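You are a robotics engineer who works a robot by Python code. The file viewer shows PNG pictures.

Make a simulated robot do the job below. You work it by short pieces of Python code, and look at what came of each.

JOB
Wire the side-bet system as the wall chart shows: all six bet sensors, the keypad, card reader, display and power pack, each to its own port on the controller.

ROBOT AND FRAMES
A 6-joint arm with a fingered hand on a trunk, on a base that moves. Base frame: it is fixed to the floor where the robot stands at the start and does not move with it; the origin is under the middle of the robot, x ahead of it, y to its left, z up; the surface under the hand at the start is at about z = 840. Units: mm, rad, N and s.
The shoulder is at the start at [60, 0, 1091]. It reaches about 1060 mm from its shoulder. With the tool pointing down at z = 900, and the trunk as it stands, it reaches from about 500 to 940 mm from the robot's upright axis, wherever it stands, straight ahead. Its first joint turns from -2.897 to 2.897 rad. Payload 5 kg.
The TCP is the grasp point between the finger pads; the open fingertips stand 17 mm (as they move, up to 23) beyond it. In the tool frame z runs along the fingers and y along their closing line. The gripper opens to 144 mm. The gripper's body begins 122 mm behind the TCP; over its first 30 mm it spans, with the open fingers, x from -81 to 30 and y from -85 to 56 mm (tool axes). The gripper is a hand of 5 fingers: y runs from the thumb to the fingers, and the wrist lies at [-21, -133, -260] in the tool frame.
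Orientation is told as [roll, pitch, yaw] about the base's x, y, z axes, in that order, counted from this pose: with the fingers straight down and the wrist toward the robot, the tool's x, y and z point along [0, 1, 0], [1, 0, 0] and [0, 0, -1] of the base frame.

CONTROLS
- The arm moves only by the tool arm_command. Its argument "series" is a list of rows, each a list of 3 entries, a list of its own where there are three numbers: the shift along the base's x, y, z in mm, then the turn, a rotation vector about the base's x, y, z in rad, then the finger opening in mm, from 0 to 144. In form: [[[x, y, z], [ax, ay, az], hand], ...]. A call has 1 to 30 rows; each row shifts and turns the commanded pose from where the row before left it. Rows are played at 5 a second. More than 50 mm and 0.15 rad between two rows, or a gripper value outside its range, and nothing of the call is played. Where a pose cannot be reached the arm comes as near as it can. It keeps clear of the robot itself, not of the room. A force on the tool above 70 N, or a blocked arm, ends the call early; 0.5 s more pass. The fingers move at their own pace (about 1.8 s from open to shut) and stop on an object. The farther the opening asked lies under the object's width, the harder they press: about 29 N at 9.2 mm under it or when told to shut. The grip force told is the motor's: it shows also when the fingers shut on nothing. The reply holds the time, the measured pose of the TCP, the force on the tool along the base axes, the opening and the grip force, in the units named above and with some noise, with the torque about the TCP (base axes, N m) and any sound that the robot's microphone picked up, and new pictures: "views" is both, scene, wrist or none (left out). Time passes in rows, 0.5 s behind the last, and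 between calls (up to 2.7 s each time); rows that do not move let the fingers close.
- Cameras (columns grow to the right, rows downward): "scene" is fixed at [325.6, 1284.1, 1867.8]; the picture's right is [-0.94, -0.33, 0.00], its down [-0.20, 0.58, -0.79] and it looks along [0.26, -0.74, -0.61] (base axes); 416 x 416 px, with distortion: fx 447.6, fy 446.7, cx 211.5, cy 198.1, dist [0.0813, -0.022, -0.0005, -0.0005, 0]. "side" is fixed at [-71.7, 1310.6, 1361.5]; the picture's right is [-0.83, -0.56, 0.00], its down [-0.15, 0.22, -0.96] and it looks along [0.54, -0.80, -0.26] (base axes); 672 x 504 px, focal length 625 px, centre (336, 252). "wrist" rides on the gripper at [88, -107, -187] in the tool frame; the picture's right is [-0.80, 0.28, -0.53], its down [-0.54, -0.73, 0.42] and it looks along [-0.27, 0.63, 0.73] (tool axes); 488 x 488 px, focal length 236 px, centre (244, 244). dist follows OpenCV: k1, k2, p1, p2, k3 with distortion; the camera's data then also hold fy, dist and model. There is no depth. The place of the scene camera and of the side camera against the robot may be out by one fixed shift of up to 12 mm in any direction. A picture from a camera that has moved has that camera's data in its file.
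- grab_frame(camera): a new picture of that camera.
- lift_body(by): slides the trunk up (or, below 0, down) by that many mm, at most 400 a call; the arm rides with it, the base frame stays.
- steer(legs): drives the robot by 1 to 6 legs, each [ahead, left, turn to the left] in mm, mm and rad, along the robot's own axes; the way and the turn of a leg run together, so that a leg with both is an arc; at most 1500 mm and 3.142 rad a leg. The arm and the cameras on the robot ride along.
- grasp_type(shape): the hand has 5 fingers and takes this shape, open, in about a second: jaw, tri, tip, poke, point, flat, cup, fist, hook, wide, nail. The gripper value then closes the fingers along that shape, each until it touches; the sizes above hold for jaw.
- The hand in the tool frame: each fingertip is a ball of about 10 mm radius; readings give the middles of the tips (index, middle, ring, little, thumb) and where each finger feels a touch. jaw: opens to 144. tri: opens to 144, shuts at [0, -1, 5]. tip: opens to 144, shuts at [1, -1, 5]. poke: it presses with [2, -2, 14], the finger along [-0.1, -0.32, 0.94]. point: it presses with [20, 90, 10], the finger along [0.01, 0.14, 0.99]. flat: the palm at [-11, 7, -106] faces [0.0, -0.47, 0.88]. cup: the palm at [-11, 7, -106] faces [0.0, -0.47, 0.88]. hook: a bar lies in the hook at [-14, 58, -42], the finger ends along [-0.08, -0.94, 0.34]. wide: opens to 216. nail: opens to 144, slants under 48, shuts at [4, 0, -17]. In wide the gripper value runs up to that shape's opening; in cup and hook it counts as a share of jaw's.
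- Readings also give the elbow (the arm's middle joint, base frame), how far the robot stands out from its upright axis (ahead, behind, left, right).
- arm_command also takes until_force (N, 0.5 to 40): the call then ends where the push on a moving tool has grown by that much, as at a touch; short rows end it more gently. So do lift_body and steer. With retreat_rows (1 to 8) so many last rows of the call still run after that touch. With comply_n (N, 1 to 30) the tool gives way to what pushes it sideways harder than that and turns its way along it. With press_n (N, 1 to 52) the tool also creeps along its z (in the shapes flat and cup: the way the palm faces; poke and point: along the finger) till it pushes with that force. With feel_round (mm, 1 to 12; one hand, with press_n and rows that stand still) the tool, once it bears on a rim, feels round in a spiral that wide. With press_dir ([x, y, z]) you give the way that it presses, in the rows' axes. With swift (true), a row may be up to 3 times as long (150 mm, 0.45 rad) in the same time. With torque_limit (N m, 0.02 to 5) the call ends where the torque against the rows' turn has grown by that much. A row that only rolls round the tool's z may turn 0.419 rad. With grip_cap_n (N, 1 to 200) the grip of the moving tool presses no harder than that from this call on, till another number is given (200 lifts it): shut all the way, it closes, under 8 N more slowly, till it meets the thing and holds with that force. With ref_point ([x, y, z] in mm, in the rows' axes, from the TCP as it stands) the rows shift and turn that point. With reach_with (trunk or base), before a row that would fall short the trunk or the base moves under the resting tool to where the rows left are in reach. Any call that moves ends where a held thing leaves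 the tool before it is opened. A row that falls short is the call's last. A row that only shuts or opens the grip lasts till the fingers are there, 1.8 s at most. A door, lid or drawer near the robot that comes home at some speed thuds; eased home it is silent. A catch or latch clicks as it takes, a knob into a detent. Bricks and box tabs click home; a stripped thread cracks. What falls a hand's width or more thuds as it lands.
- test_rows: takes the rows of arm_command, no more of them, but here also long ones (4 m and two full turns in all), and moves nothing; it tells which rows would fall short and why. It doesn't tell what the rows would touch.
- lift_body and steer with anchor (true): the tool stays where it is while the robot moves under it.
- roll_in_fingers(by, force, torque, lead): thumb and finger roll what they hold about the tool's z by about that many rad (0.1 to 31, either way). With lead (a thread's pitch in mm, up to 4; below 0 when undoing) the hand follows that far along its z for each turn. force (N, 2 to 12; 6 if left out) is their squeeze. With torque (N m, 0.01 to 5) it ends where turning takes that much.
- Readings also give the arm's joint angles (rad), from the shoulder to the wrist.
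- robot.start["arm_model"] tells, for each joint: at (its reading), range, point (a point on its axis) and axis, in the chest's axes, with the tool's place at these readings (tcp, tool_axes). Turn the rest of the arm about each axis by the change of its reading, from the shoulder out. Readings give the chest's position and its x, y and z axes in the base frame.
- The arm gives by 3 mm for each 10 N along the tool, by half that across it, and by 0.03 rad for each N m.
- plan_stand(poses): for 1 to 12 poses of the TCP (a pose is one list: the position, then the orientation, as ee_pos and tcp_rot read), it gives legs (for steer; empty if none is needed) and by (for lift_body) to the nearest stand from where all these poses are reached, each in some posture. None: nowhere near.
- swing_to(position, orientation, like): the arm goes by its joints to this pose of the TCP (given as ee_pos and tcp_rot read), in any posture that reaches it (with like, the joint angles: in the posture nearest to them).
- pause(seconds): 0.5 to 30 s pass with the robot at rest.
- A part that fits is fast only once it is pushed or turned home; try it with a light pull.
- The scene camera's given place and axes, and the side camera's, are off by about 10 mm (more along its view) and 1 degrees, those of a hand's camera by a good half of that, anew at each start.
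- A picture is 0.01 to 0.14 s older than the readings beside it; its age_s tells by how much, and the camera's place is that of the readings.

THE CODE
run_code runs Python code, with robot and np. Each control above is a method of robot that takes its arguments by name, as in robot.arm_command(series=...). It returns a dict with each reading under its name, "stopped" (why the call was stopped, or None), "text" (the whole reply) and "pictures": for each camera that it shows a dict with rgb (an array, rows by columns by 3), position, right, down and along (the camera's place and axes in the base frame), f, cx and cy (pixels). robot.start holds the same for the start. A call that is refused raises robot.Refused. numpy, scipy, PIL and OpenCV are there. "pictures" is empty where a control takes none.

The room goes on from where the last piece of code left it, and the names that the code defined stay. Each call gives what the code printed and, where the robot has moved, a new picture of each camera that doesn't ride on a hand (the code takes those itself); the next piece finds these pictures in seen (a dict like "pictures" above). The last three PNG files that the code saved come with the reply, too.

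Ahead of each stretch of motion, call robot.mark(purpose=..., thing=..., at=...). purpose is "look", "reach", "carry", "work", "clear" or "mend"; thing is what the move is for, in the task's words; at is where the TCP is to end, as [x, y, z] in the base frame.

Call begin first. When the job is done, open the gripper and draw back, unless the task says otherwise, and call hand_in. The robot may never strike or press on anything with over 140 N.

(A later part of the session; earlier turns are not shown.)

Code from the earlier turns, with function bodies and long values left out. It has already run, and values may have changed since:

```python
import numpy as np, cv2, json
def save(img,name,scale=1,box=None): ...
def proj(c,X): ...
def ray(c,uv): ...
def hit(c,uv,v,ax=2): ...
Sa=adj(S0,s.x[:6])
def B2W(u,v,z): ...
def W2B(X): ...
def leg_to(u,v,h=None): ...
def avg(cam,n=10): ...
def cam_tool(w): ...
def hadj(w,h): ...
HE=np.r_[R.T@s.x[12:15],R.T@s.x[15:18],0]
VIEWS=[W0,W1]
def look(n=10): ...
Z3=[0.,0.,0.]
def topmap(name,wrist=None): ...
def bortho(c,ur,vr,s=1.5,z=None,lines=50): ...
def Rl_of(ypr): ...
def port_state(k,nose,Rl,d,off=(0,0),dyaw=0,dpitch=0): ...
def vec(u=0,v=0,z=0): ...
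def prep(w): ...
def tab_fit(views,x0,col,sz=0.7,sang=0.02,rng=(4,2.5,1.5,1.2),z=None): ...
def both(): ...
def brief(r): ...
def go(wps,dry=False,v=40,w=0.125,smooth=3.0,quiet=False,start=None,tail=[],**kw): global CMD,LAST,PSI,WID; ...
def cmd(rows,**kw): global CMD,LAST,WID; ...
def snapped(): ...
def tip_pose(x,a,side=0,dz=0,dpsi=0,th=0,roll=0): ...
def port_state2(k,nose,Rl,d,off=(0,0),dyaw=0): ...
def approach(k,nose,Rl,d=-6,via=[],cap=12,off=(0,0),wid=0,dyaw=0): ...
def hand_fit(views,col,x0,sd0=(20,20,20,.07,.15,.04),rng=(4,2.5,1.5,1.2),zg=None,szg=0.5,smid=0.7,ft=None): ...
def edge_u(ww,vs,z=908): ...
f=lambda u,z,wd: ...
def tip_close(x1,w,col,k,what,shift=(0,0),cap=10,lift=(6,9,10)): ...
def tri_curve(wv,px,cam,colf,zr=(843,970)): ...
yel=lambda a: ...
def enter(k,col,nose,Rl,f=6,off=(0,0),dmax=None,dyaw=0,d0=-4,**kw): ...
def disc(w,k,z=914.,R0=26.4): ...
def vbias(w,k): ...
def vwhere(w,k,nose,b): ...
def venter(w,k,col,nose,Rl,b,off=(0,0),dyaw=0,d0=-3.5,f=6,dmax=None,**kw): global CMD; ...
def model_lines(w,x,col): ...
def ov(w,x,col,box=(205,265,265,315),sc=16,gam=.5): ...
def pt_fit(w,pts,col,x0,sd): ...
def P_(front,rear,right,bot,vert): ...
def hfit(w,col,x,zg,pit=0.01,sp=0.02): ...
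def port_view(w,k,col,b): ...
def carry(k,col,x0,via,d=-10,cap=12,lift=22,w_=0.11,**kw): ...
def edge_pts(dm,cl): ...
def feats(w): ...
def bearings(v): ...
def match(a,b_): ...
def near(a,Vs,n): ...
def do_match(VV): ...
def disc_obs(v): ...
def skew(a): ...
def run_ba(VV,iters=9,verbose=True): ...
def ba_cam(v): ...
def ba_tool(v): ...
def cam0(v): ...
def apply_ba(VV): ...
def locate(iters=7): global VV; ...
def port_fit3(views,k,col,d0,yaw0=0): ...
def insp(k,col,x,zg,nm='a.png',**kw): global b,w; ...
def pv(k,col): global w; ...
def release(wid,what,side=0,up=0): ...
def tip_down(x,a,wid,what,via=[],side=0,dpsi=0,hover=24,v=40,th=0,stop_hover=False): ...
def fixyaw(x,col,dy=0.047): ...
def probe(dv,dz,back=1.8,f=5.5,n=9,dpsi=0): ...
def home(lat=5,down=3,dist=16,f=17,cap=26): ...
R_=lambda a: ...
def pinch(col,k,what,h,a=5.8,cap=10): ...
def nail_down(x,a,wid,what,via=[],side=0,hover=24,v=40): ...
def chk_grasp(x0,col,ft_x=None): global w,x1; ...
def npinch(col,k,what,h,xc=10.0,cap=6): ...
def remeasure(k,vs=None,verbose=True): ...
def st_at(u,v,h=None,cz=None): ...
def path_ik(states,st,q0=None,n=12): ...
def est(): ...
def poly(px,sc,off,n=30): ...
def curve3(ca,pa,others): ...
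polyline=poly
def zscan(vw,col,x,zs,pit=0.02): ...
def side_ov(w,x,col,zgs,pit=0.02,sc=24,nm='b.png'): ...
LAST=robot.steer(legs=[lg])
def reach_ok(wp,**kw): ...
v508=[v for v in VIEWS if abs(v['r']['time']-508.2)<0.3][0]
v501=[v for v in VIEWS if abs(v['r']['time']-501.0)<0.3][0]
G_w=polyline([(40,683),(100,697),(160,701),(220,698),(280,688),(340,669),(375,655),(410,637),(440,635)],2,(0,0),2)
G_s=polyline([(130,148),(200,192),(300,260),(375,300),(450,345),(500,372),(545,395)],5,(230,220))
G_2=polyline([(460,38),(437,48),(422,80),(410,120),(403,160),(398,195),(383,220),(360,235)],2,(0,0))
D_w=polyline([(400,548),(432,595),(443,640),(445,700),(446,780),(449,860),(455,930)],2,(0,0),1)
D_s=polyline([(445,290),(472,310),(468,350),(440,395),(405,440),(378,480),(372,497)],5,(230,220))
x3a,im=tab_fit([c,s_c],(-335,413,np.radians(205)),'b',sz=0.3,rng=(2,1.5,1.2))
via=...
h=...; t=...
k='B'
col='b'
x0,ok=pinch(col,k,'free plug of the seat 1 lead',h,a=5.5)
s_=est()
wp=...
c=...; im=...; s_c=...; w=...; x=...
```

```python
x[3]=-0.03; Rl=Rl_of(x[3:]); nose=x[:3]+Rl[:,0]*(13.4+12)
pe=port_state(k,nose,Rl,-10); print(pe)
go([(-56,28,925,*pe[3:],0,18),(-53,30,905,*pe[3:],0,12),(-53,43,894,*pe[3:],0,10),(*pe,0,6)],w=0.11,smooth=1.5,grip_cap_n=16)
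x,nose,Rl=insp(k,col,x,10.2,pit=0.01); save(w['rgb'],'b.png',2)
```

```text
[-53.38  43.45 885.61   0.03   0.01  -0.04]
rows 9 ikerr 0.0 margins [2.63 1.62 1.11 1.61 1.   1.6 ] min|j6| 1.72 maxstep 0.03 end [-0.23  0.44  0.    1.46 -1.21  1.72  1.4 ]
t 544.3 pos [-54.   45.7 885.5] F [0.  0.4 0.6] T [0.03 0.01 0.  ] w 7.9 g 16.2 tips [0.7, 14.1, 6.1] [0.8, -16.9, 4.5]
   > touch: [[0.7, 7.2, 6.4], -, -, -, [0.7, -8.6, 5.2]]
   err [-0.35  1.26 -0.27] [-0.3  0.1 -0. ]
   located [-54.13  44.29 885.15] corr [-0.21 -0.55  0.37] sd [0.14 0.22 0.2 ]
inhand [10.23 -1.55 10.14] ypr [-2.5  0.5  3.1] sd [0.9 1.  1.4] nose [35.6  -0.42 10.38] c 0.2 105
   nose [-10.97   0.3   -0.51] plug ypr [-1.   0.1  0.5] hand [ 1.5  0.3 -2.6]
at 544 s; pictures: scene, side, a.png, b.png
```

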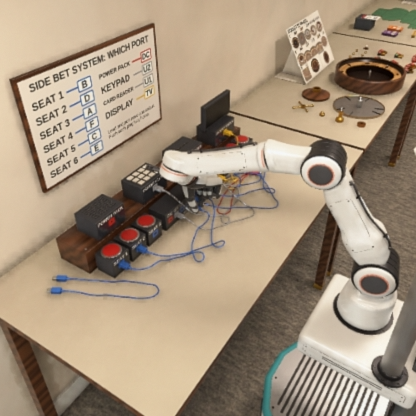

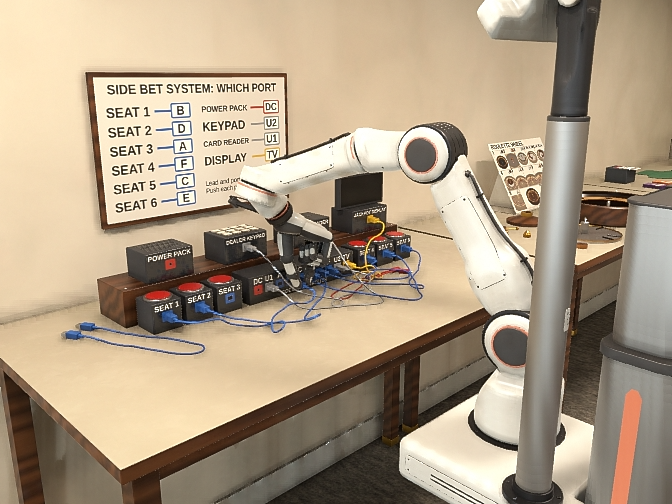

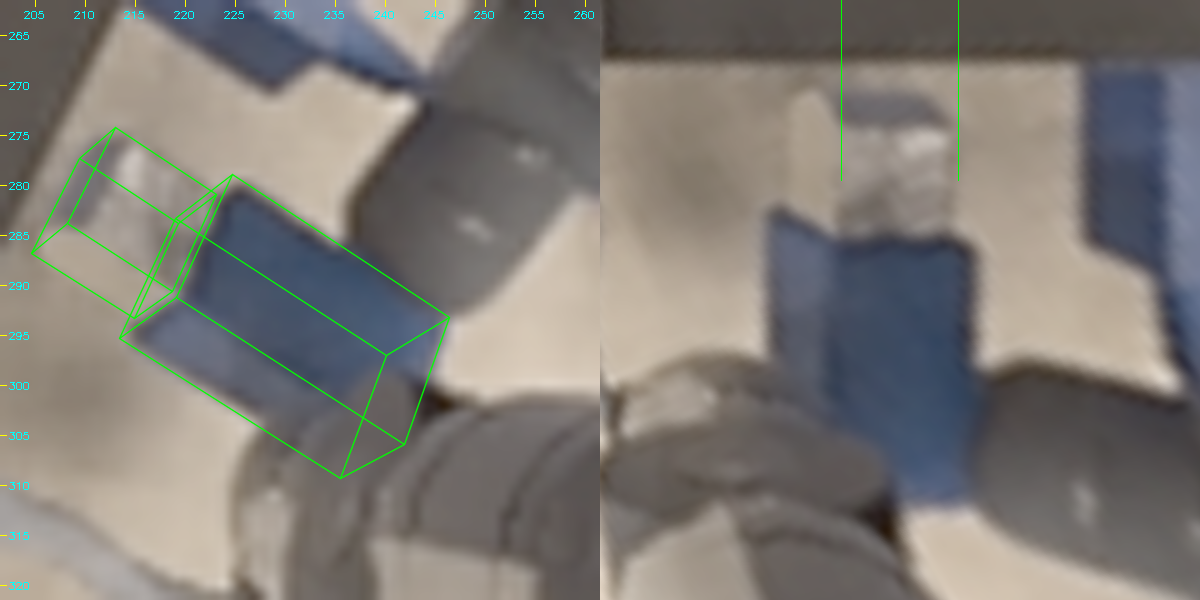

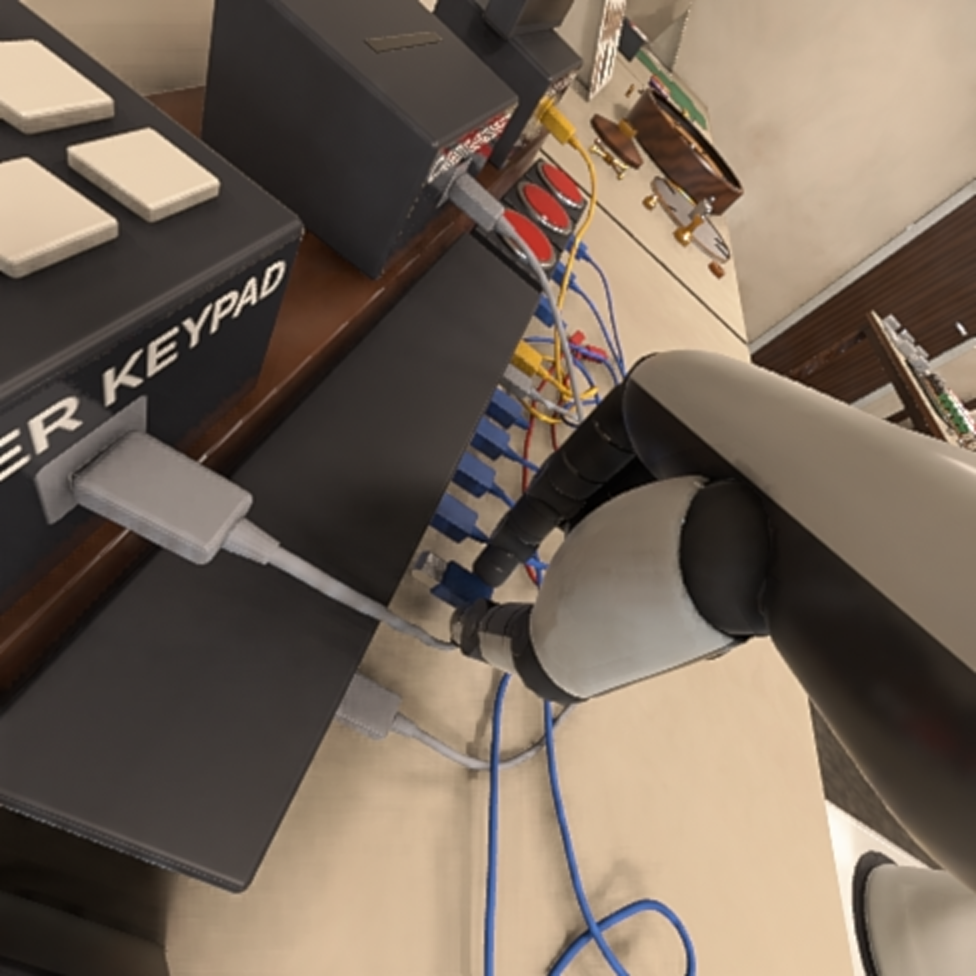

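```python
x,nose,Rl=fixyaw(x,col,0.028)
venter(w,k,col,nose,Rl,(0,0),off=(0.6,0.5),d0=-4.5,f=6,grip_cap_n=16)
x,nose,Rl=insp(k,col,x,10.2,pit=0.01)
```

```text
t 546.5 pos [-42.   45.8 885.4] F [-2.1  0.2  0. ] T [ 0.01  0.02 -0.06] w 7.8 g 15.9 tips [0.7, 14.1, 6.1] [0.4, -17.5, 5.0]
   > touch: [[2.0, 8.6, 6.4], -, -, -, [0.2, -7.9, 5.2]]
   > stopped in row 9: the force on the tool changed by as much as was asked; the commanded pose now lies on the row's line, as far along as the tool got
   located [-41.31  44.16 885.69] corr [-0.31  1.26 -0.6 ] sd [0.13 0.19 0.2 ]
inhand [ 9.28 -1.79 10.29] ypr [-3.1  0.7  2.8] sd [1.3 1.1 1.6] nose [34.64 -0.42 10.59] c 0.11 57
   nose [ 0.92 -0.33 -0.17] plug ypr [-2.2  0.2 -0.2] hand [ 0.9  0.3 -3. ]
at 547 s; pictures: scene, side, a.png
```

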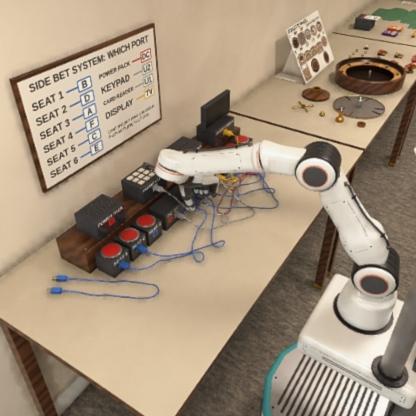

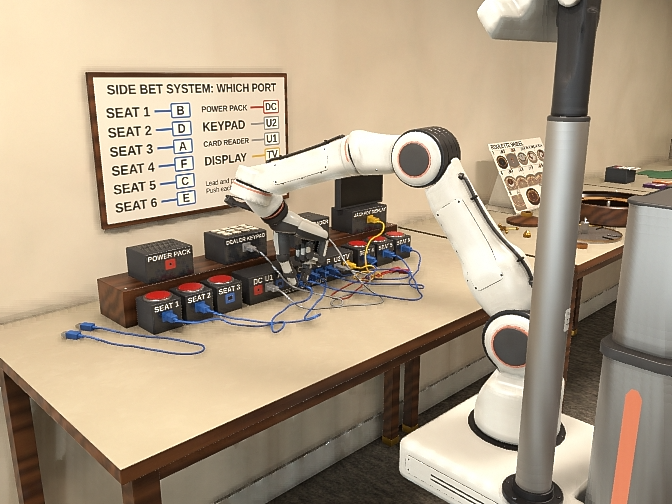

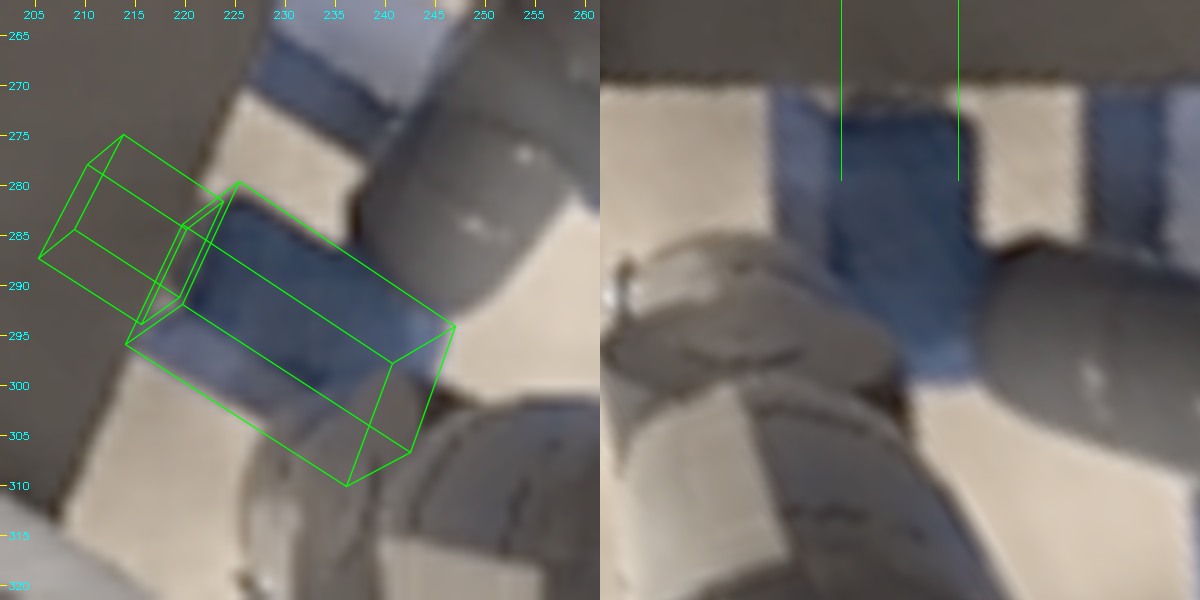

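```python
cmd([[vec(-0.5,1.6,0.5),Z3,0.],[vec(0.3,2.2,0.7),Z3,0.]]+[[vec(1.4,0,0),Z3,0.]]*8,until_force=9,grip_cap_n=24)
pv(k,col)
```

```text
t 549.1 pos [-35.7  48.  886.7] F [-3.5 -2.7  0.6] T [-0.04  0.04 -0.05] w 7.4 g 24.2 tips [1.6, 15.0, 6.3] [1.5, -15.6, 3.8]
   > touch: [[1.0, 9.2, 6.5], -, -, -, [-0.3, -8.4, 5.2]]
   > stopped in row 10: the force on the tool changed by as much as was asked; the commanded pose now lies on the row's line, as far along as the tool got
   located [-35.47  46.68 887.05] corr [ 0.54 -0.46 -0.93] sd [0.13 0.18 0.18]
at 549 s; pictures: scene, side, a.png
```

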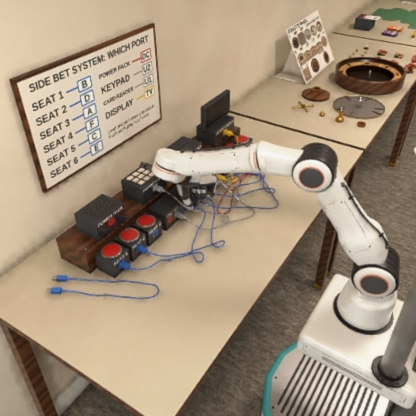

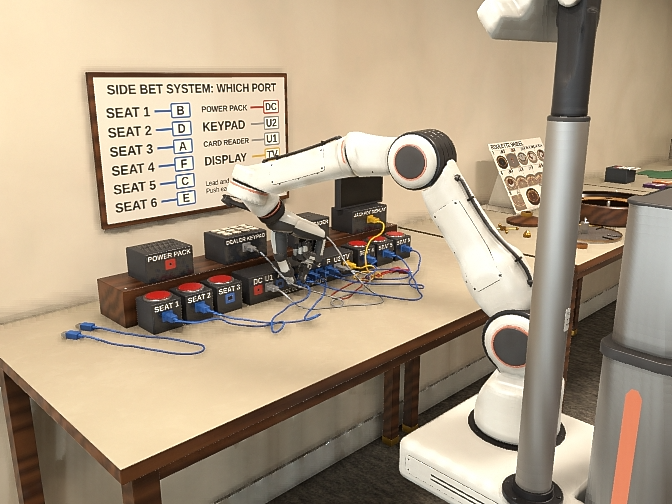

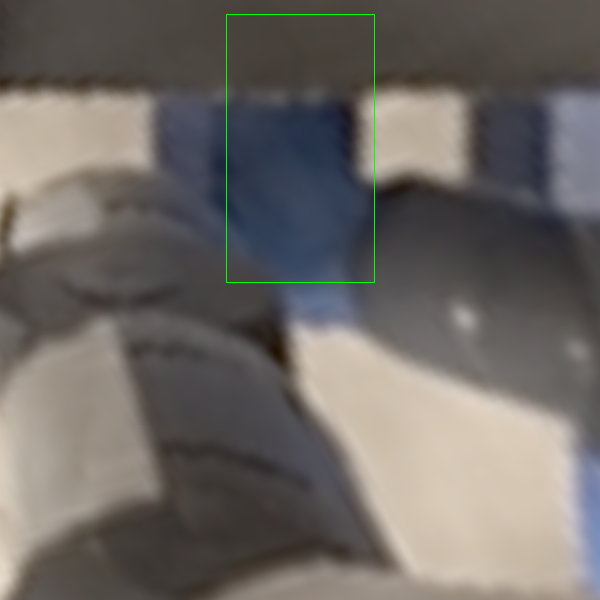

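```python
cmd([[vec(0.4,0.3,-0.7),Z3,0.],[vec(1.2,0.2,-0.5),Z3,0.],[vec(1.5,0.1,-0.3),Z3,0.]]+[[vec(1.5,0.1,-0.1),Z3,0.]]*10,until_force=16,grip_cap_n=26)
print(snapped()); pv(k,col)
```

```text
t 551.6 pos [-31.   49.7 886.7] F [-7.8 -3.2  2.9] T [-0.12  0.03 -0.1 ] w 6.4 g 26.0 tips [2.1, 15.3, 7.1] [-0.4, -13.8, 3.5]
   > touch: [[2.2, 11.5, 5.8], -, -, -, [0.8, -6.3, 5.4]]
   > heard: snap
   > stopped in row 10: the force on the tool changed by as much as was asked; the commanded pose now lies on the row's line, as far along as the tool got
True
   located [-29.83  47.16 886.44] corr [-0.49  1.08  0.76] sd [0.13 0.18 0.16]
at 552 s; pictures: scene, side, a.png
```

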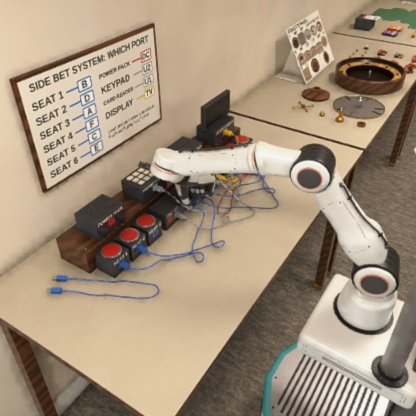

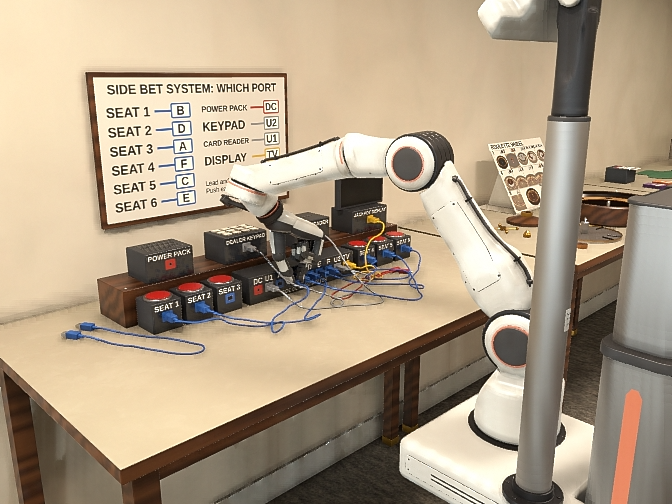

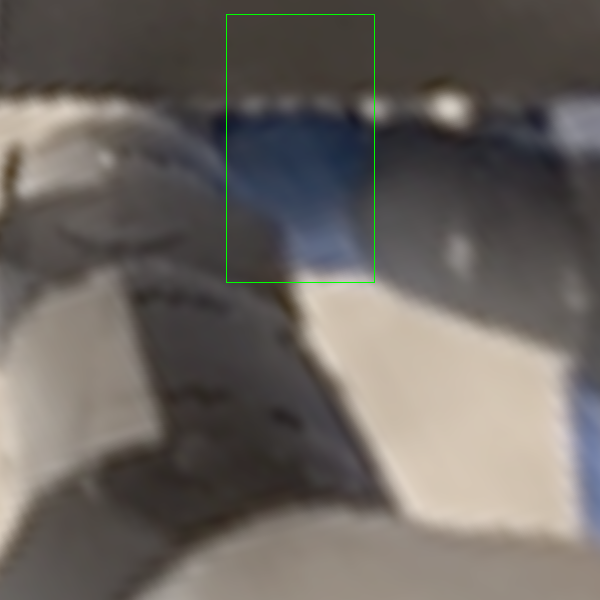

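```python
v459=[v for v in VIEWS if abs(v['r']['time']-458.8)<0.3][0]; v403=[v for v in VIEWS if abs(v['r']['time']-402.9)<0.3][0]
def tri(obs):
    A=np.zeros((3,3)); bb=np.zeros(3)
    for cc,q in obs:
        d=ray(cc,np.array(q,float)); d=d/np.linalg.norm(d); M=np.eye(3)-np.outer(d,d); A+=M; bb+=M@cc['position']
    return W2B(np.linalg.solve(A,bb))
c1,c2=hadj(v459,HE),hadj(v403,HE)
print('shelf front-left foot',W2B(hit(c1,(141,150),842)),'top front-left',tri([(c1,(135.5,104)),(c2,(247,146))]),'top back-left',tri([(c1,(145.5,50.5)),(c2,(272,118.5))]))
print('table back edge',W2B(hit(c1,(20,22),842)),W2B(hit(c1,(130,66),842)),W2B(hit(c2,(186,63),842)))
c,s_c=topmap('')
x1a,im=tab_fit([v459,c,s_c],(101,550,np.radians(24)),'b',sz=0.3,rng=(2,1.5,1.2))
x1b,im2=tab_fit([v459,c,s_c],(124,509,np.radians(24)),'b',sz=0.3,rng=(2,1.5,1.2)); save(np.vstack([im,im2]),'a.png',0.8)
save(s_c['rgb'],'b.png',6,(50,230,210,370))
print('chart',tri([(c1,(378,106)),(c,(162,130))]) , tri([(c2,(335,93)),(c,(45,191))]))
```

```text
shelf front-left foot [ 67.39 442.58 842.  ] top front-left [147.95 448.83 861.15] top back-left [195.35 442.48 921.35]
table back edge [274.31 601.5  842.  ] [278.46 447.38 842.  ] [274.05 680.83 842.  ]
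b table [ 97.38 545.78 848.15] psi 30.5 p/r [-0.3 -0.7] sd [0.28 0.11 0.2 ] c 0.18 364
b table [120.21 505.93 848.22] psi 30.4 p/r [-0.6 -0.8] sd [0.31 0.12 0.21] c 0.16 388
chart [ 212.73 -106.95 1029.97] [ 291.98  370.06 1013.03]
at 552 s; pictures: a.png, b.png
```

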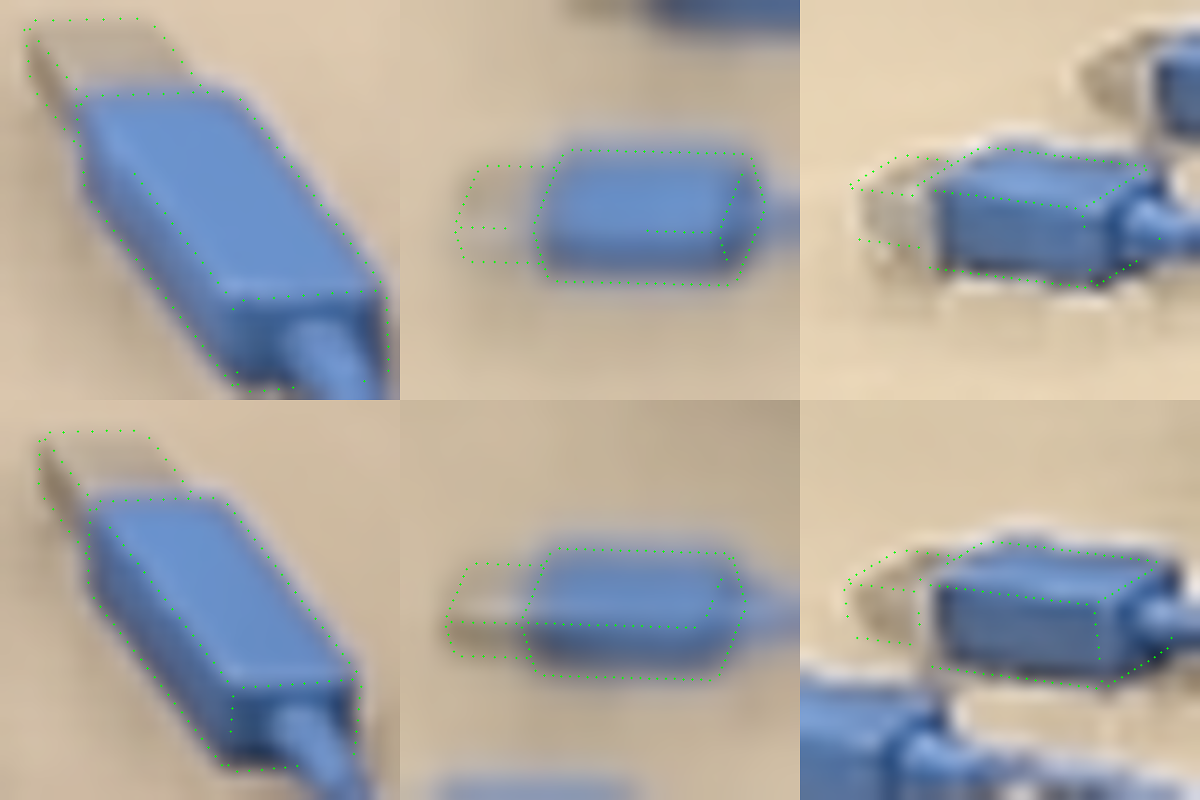

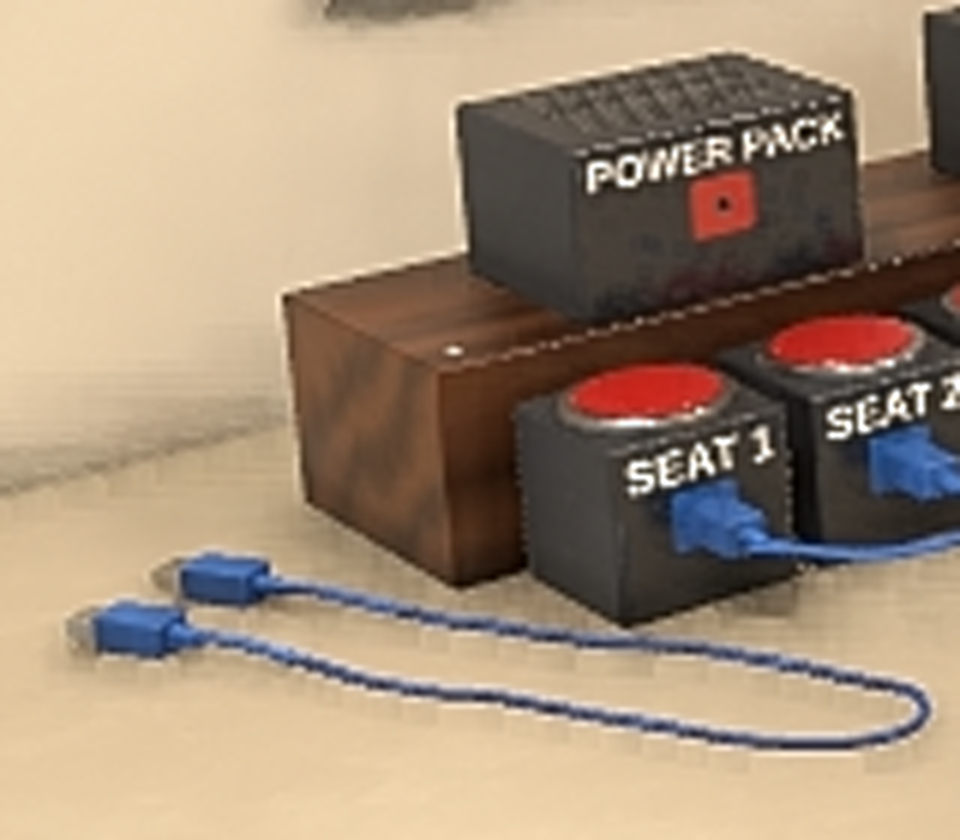

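```python
print(LAST['fingertips'])
S_=avg('side',20); s_c=dict(Sa); s_c['rgb']=S_['rgb']; tp,tR=cam_tool(w)
ims=[]
for xp in(-36,-56):
    ys=np.arange(-40,90,0.2); zs=np.arange(-140,20,0.2); Y,Z=np.meshgrid(ys,zs)
    Pn=tp+np.stack([np.full_like(Y,xp),Y,Z],-1)@tR.T; uv=proj(s_c,Pn).astype(np.float32)
    im=cv2.remap((255*(s_c['rgb']/255.)**.55).astype(np.uint8),uv[...,0],uv[...,1],cv2.INTER_CUBIC).copy()
    for y in range(-40,90,20): cv2.line(im,((y+40)*5,0),((y+40)*5,800),(0,200,0),1); cv2.putText(im,str(y),((y+40)*5+2,12),0,0.45,(0,255,0),1)
    for z in range(-140,20,20): cv2.line(im,(0,(z+140)*5),(650,(z+140)*5),(0,200,0),1); cv2.putText(im,str(z),(2,(z+140)*5-2),0,0.45,(0,255,0),1)
    for f in LAST['fingertips'][1:4]:
        if abs(f[0]-xp)<10: cv2.circle(im,(int((f[1]+40)*5),int((f[2]+140)*5)),45,(255,0,0),1)
    ims.append(im)
save(np.hstack(ims),'a.png'); print(W2B(s_c['position']),W2B(c['position']))
```

```text
[[2.1, 15.3, 7.1], [-11.9, -2.6, -82.6], [-35.6, -6.6, -92.3], [-52.4, -8.5, -99.3], [-0.4, -13.8, 3.5]]
[-1141.17   995.8   1360.45] [-745.2  1029.84 1849.94]
at 552 s; pictures: a.png
```

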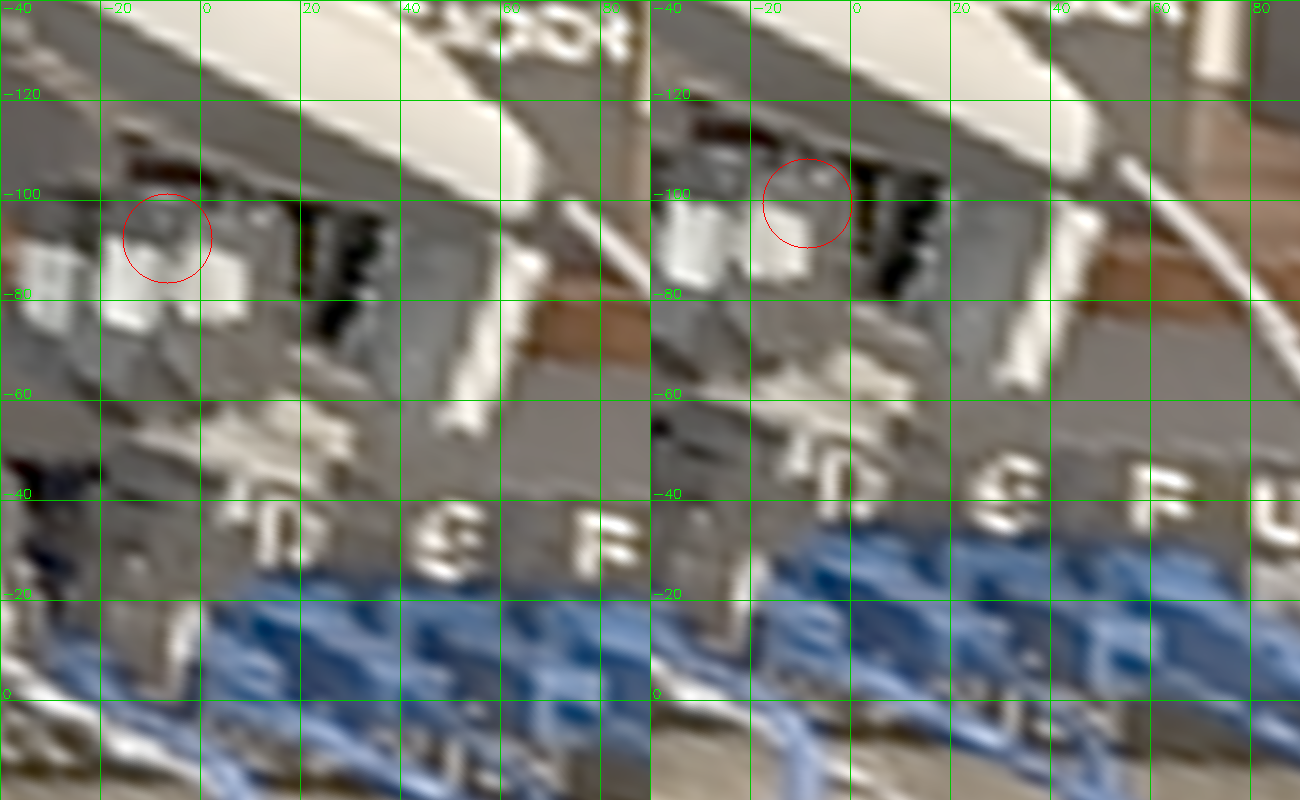

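```python
release(17,'plug in B',side=0.6,up=0.6)
s_=both()
go([(s_[0]-6,s_[1]-0.5,s_[2]+22,0,0,-0.02,17,8),(-55,47,965,0.0,0,0,22,22),(-70,110,1015,0.25,0,0,26,30)],smooth=2)
robot.mark(purpose='reach',thing='blue lead for port A',at=[float(q) for q in B2W(91,542,858)])
lg=leg_to(-685,385); LAST=robot.steer(legs=[lg]); CMD=None; brief(LAST); print(W2B(np.r_[LAST['robot x, y, heading'][:2],0]),LAST['robot x, y, heading'])
w=look(); locate(); save(w['rgb'],'b.png',2)
x1a,im=tab_fit([w,v459],x1a[[0,1,3]],'b',sz=0.3,rng=(2,1.5,1.2))
via=[(20,520,965,0.5,0,0,26,35)]
t=tip_pose(x1a,4.5,0,3.0,0,0,-0.027)
if reach_ok(via+[(*t[:2],t[2]+24,*t[3:],26,20),(*t,26,20)],smooth=2):
    t=tip_down(x1a,4.5,26,'blue lead for port A',via=via,hover=30,v=25)
    h=chk_grasp(x1a,'b')
```

```text
t 552.9 pos [-30.1  50.  887.1] F [-0.3 -0.3  0.5] T [-0.01  0.06  0.02] w 20.7 g 0.1 tips [1.1, 19.1, 4.5] [0.5, -19.8, 3.3]
   > touch: [[0.7, 20.6, 5.8], -, -, -, -]
rows 11 ikerr 0.0 margins [2.54 1.54 1.22 1.6  0.94 1.64] min|j6| 1.78 maxstep 0.05 end [-0.33  0.31  0.    1.31 -1.26  1.91  1.04]
t 555.7 pos [ -71.   111.2 1015.1] F [ 0.6 -0.8 -0.3] T [-0.02 -0.    0.02] w 26.6 g 0.0 tips [0.5, 22.7, 4.7] [-0.3, -24.3, 4.2]
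   err [-0.97  0.22  0.33] [-0.1  0.1 -0.2]
t 558.0 pos [ -44.6  451.2 1014.4] F [-0.3  1.1 -0.2] T [ 0.03 -0.03  0.03] w 26.6 g 0.1 tips [0.5, 22.7, 4.7] [-0.3, -24.3, 4.2]
[-685.59  391.91    0.  ] [250.8, 625.0, -0.206]
   located [ -44.41  451.12 1014.8 ] corr [0.68 0.54 0.49] sd [0.33 0.39 0.5 ]
b table [ 97.3  546.02 848.13] psi 29.8 p/r [-0.5 -0.2] sd [0.17 0.09 0.21] c 0.22 245
every row is in reach
rows 13 ikerr 0.0 margins [2.48 1.31 0.96 1.61 0.97 1.87] min|j6| 1.58 maxstep 0.06 end [-0.39  0.75  0.    1.03 -1.16  1.58  1.14]
t 561.0 pos [ 88.3 542.3 856.8] F [-1.   0.2 -0.6] T [-0.01 -0.01 -0.02] w 26.6 g 0.0 tips [0.5, 22.7, 4.7] [-0.3, -24.3, 4.2]
   err [-0.32  0.09 -1.79] [-0.2 -0.2 -0.1]
b table [ 97.17 546.88 848.12] psi 30.4 p/r [0.1 0.1] sd [0.17 0.26 0.3 ] c 0.26 106
  in tool [ 9.42 -1.2  10.06] [ 0.8 -0.2  1.7] a 4.1 [0.5, 22.7, 4.7] [-0.3, -24.3, 4.2]
at 561 s; pictures: scene, side, b.png, a.png
```

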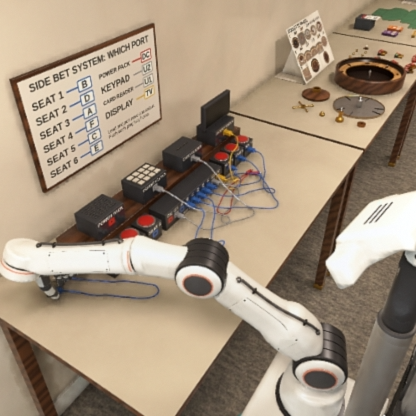

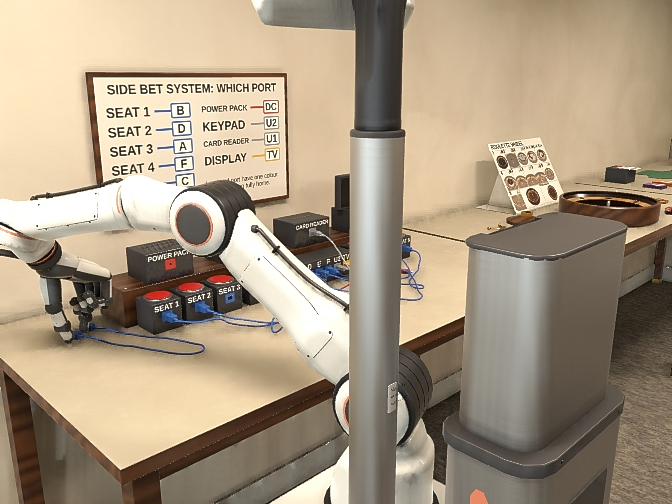

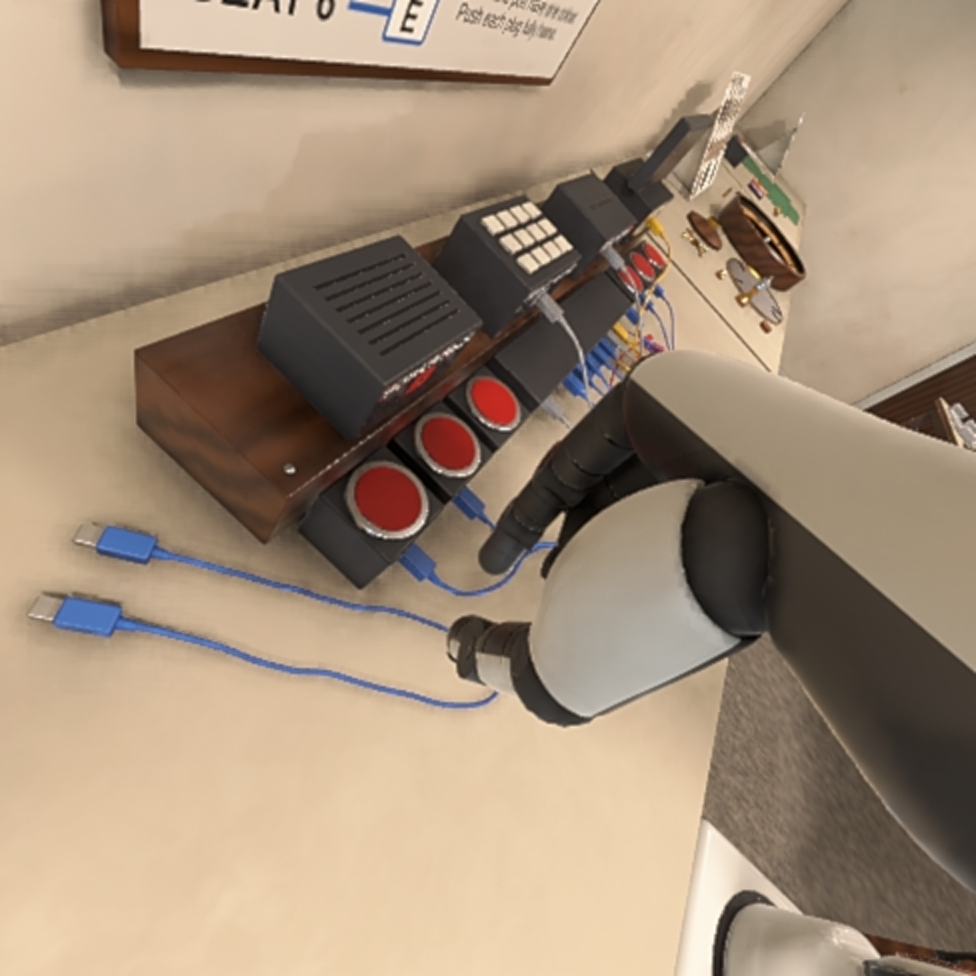

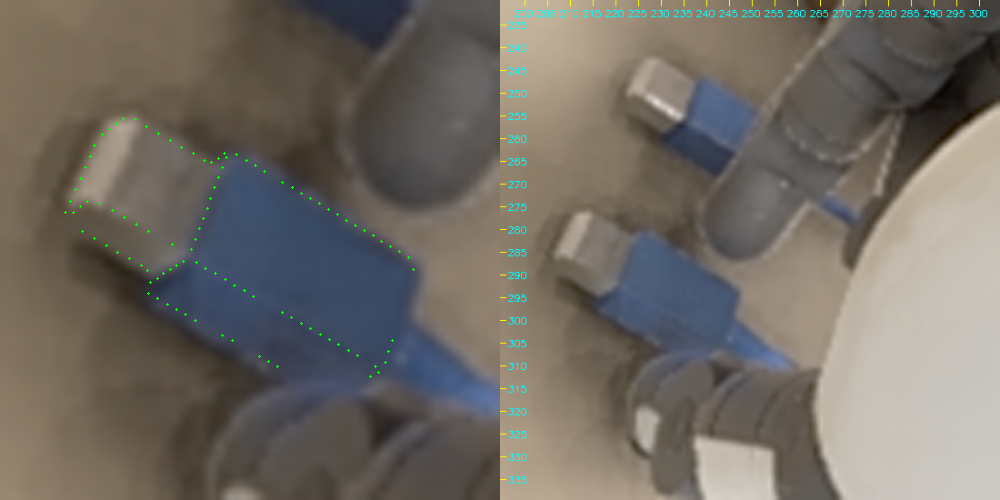

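```python
k='A'; col='b'
x0,ok=pinch(col,k,'blue lead for port A',h,a=4.5); print(ok,x0)
x0[:2]=[x0[0]+1.2,-2.4]
s_=est()
wp=[(*s_[:2],s_[2]+22,*s_[3:],0,10),(10,530,945,0.45,0,0,0,30),(-130,450,985,0.2,0,0,0,35),(-185,280,990,0,0,0,0,35),(-150,125,980,0,0,0,0,35),(-80,100,965,0,0,-0.03,0,25)]
if ok and reach_ok(wp,w=0.12,smooth=2):
    go(wp,w=0.12,smooth=2,grip_cap_n=14)
    w=look(); locate(); x,nose,Rl,im=hfit(w,col,x0,10.2,pit=0.01); save(w['rgb'],'a.png',2)
    c,s_c=topmap(''); save(bortho(c,(-420,160),(-60,660),s=1.5),'c.png')
```

```text
t 562.9 pos [ 88.3 544.  858.3] F [-1.   1.8  4.7] T [0.13 0.06 0.03] w 10.2 g 10.3 tips [0.6, 13.9, 5.4] [-0.1, -18.6, 3.6]
   > mean force: [-0.39, 1.23, 4.01]
   > touch: [[0.9, 5.7, 4.9], -, -, -, [0.4, -13.3, 9.5]]
True [ 9.4  -2.2   9.95  0.    0.01  0.06]
every row is in reach
rows 26 ikerr 0.0 margins [2.46 1.32 0.73 1.64 1.02 1.77] min|j6| 1.47 maxstep 0.09 end [ 0.29  0.28  0.    1.48 -1.11  1.47  1.04]
t 568.6 pos [-80.6  99.3 963.6] F [ 0.1 -0.3  0.7] T [ 0.01 -0.02  0.  ] w 11.5 g 14.0 tips [2.2, 14.5, 5.0] [1.2, -18.3, 3.8]
   > touch: [[1.9, 6.9, 4.6], -, -, -, [-0.3, -9.4, 3.9]]
   err [-0.49 -1.46 -1.03] [ 0.3 -0.1 -0.1]
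   located [-80.21  98.63 963.4 ] corr [ 0.69 -0.26 -0.53] sd [0.15 0.2  0.26]
inhand [ 9.84 -2.11 10.12] ypr [-4.3  0.6  2.7] sd [0.9 1.  1.5] nose [35.17 -0.2  10.36] c 0.2 96
at 569 s; pictures: scene, side, a.png, c.png
```

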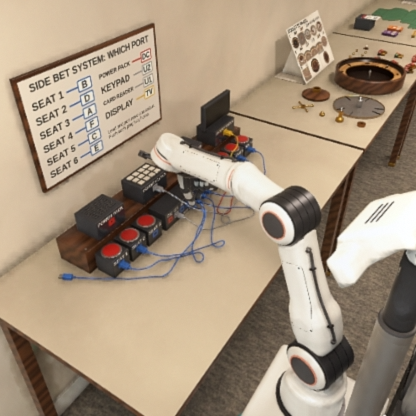

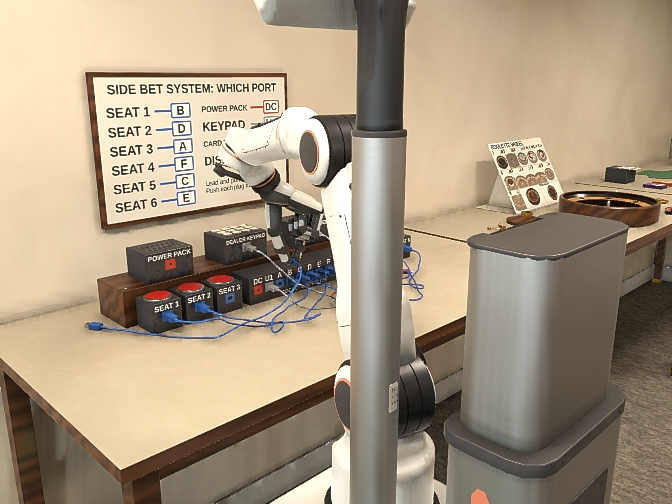

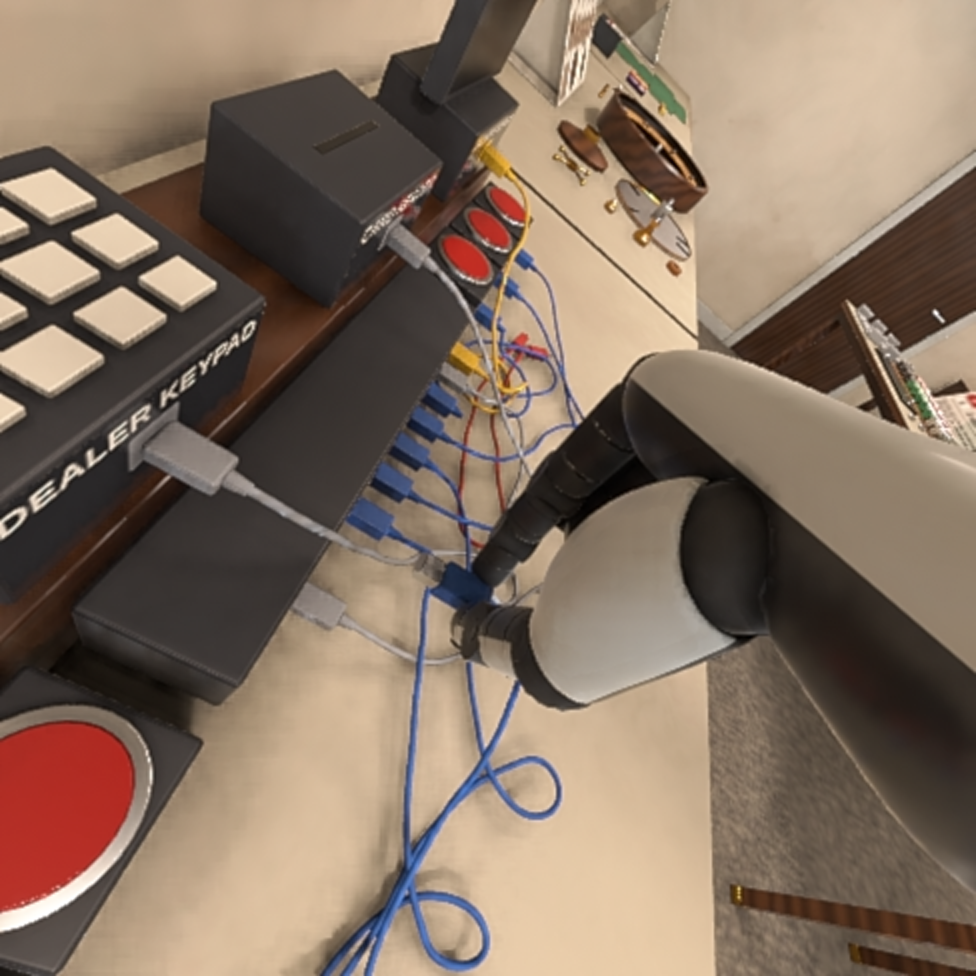

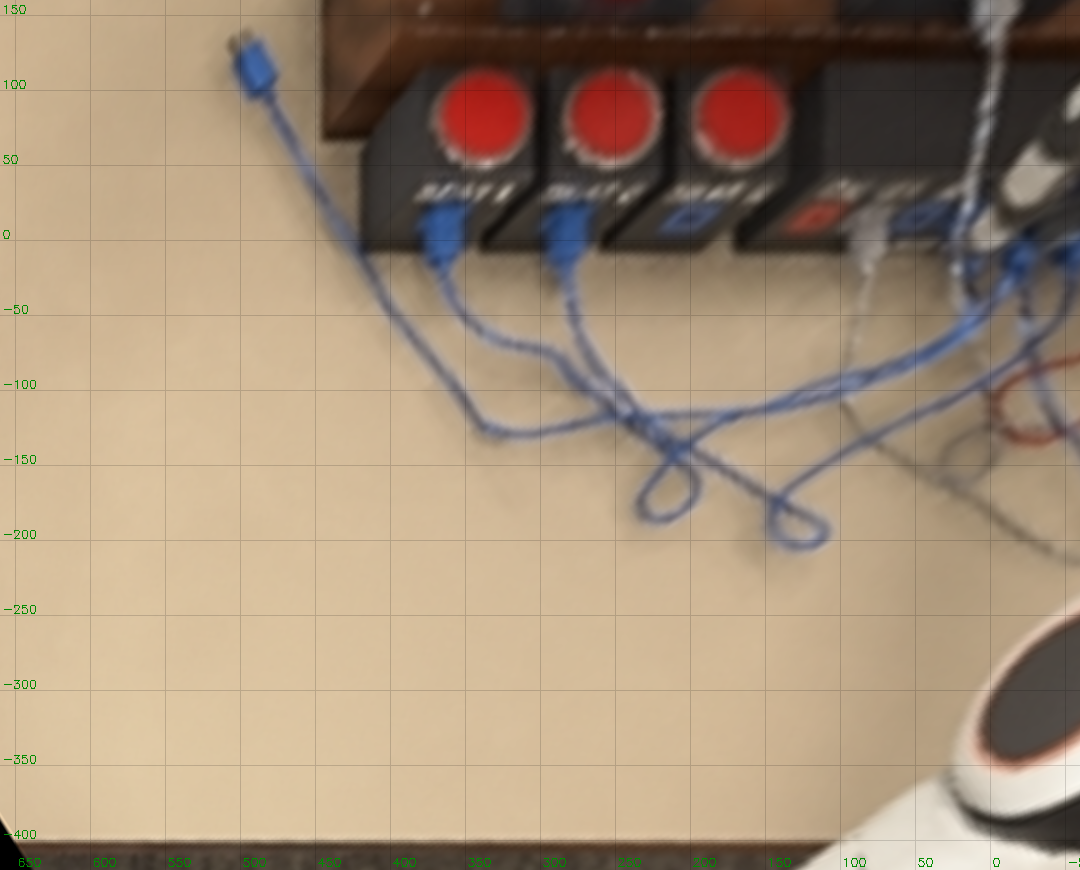

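```python
x[3]=-0.035; Rl=Rl_of(x[3:]); nose=x[:3]+Rl[:,0]*(13.4+12)
pe=port_state(k,nose,Rl,-10); print(pe)
go([(-68,97,925,*pe[3:],0,18),(-66,94,905,*pe[3:],0,12),(-63,79,892,*pe[3:],0,10),(*port_state(k,nose,Rl,-15),0,8),(*pe,0,6)],w=0.11,smooth=1.5,grip_cap_n=22)
x,nose,Rl=insp(k,col,x,10.2,pit=0.01); save(w['rgb'],'b.png',2)
```

```text
[-52.8   75.86 885.59   0.04   0.01  -0.05]
rows 10 ikerr 0.0 margins [2.55 1.67 1.   1.75 1.4  1.81] min|j6| 1.27 maxstep 0.05 end [ 0.31  0.39  0.    1.53 -1.1   1.27  1.19]
t 571.0 pos [-51.8  74.7 883.7] F [0.1 0.1 0.7] T [-0.02  0.01 -0.05] w 10.6 g 21.6 tips [4.6, 13.7, 5.4] [-3.1, -15.9, 3.0]
   > touch: [[3.3, 6.4, 4.8], -, -, -, [-0.6, -8.6, 3.8]]
   err [ 0.6  -1.08 -1.48] [-0.2 -0.1 -0.1]
   located [-52.47  75.34 883.21] corr [ 0.65 -0.61 -0.92] sd [0.12 0.18 0.16]
inhand [ 9.68 -2.25 10.28] ypr [-5.1  0.5  3.4] sd [1.2 1.1 1.6] nose [34.97  0.01 10.52] c 0.12 57
   nose [-9.9  -1.89 -2.56] plug ypr [-3.3 -0.   0.7] hand [ 1.8  0.3 -2.7]
at 571 s; pictures: scene, side, a.png, b.png
```

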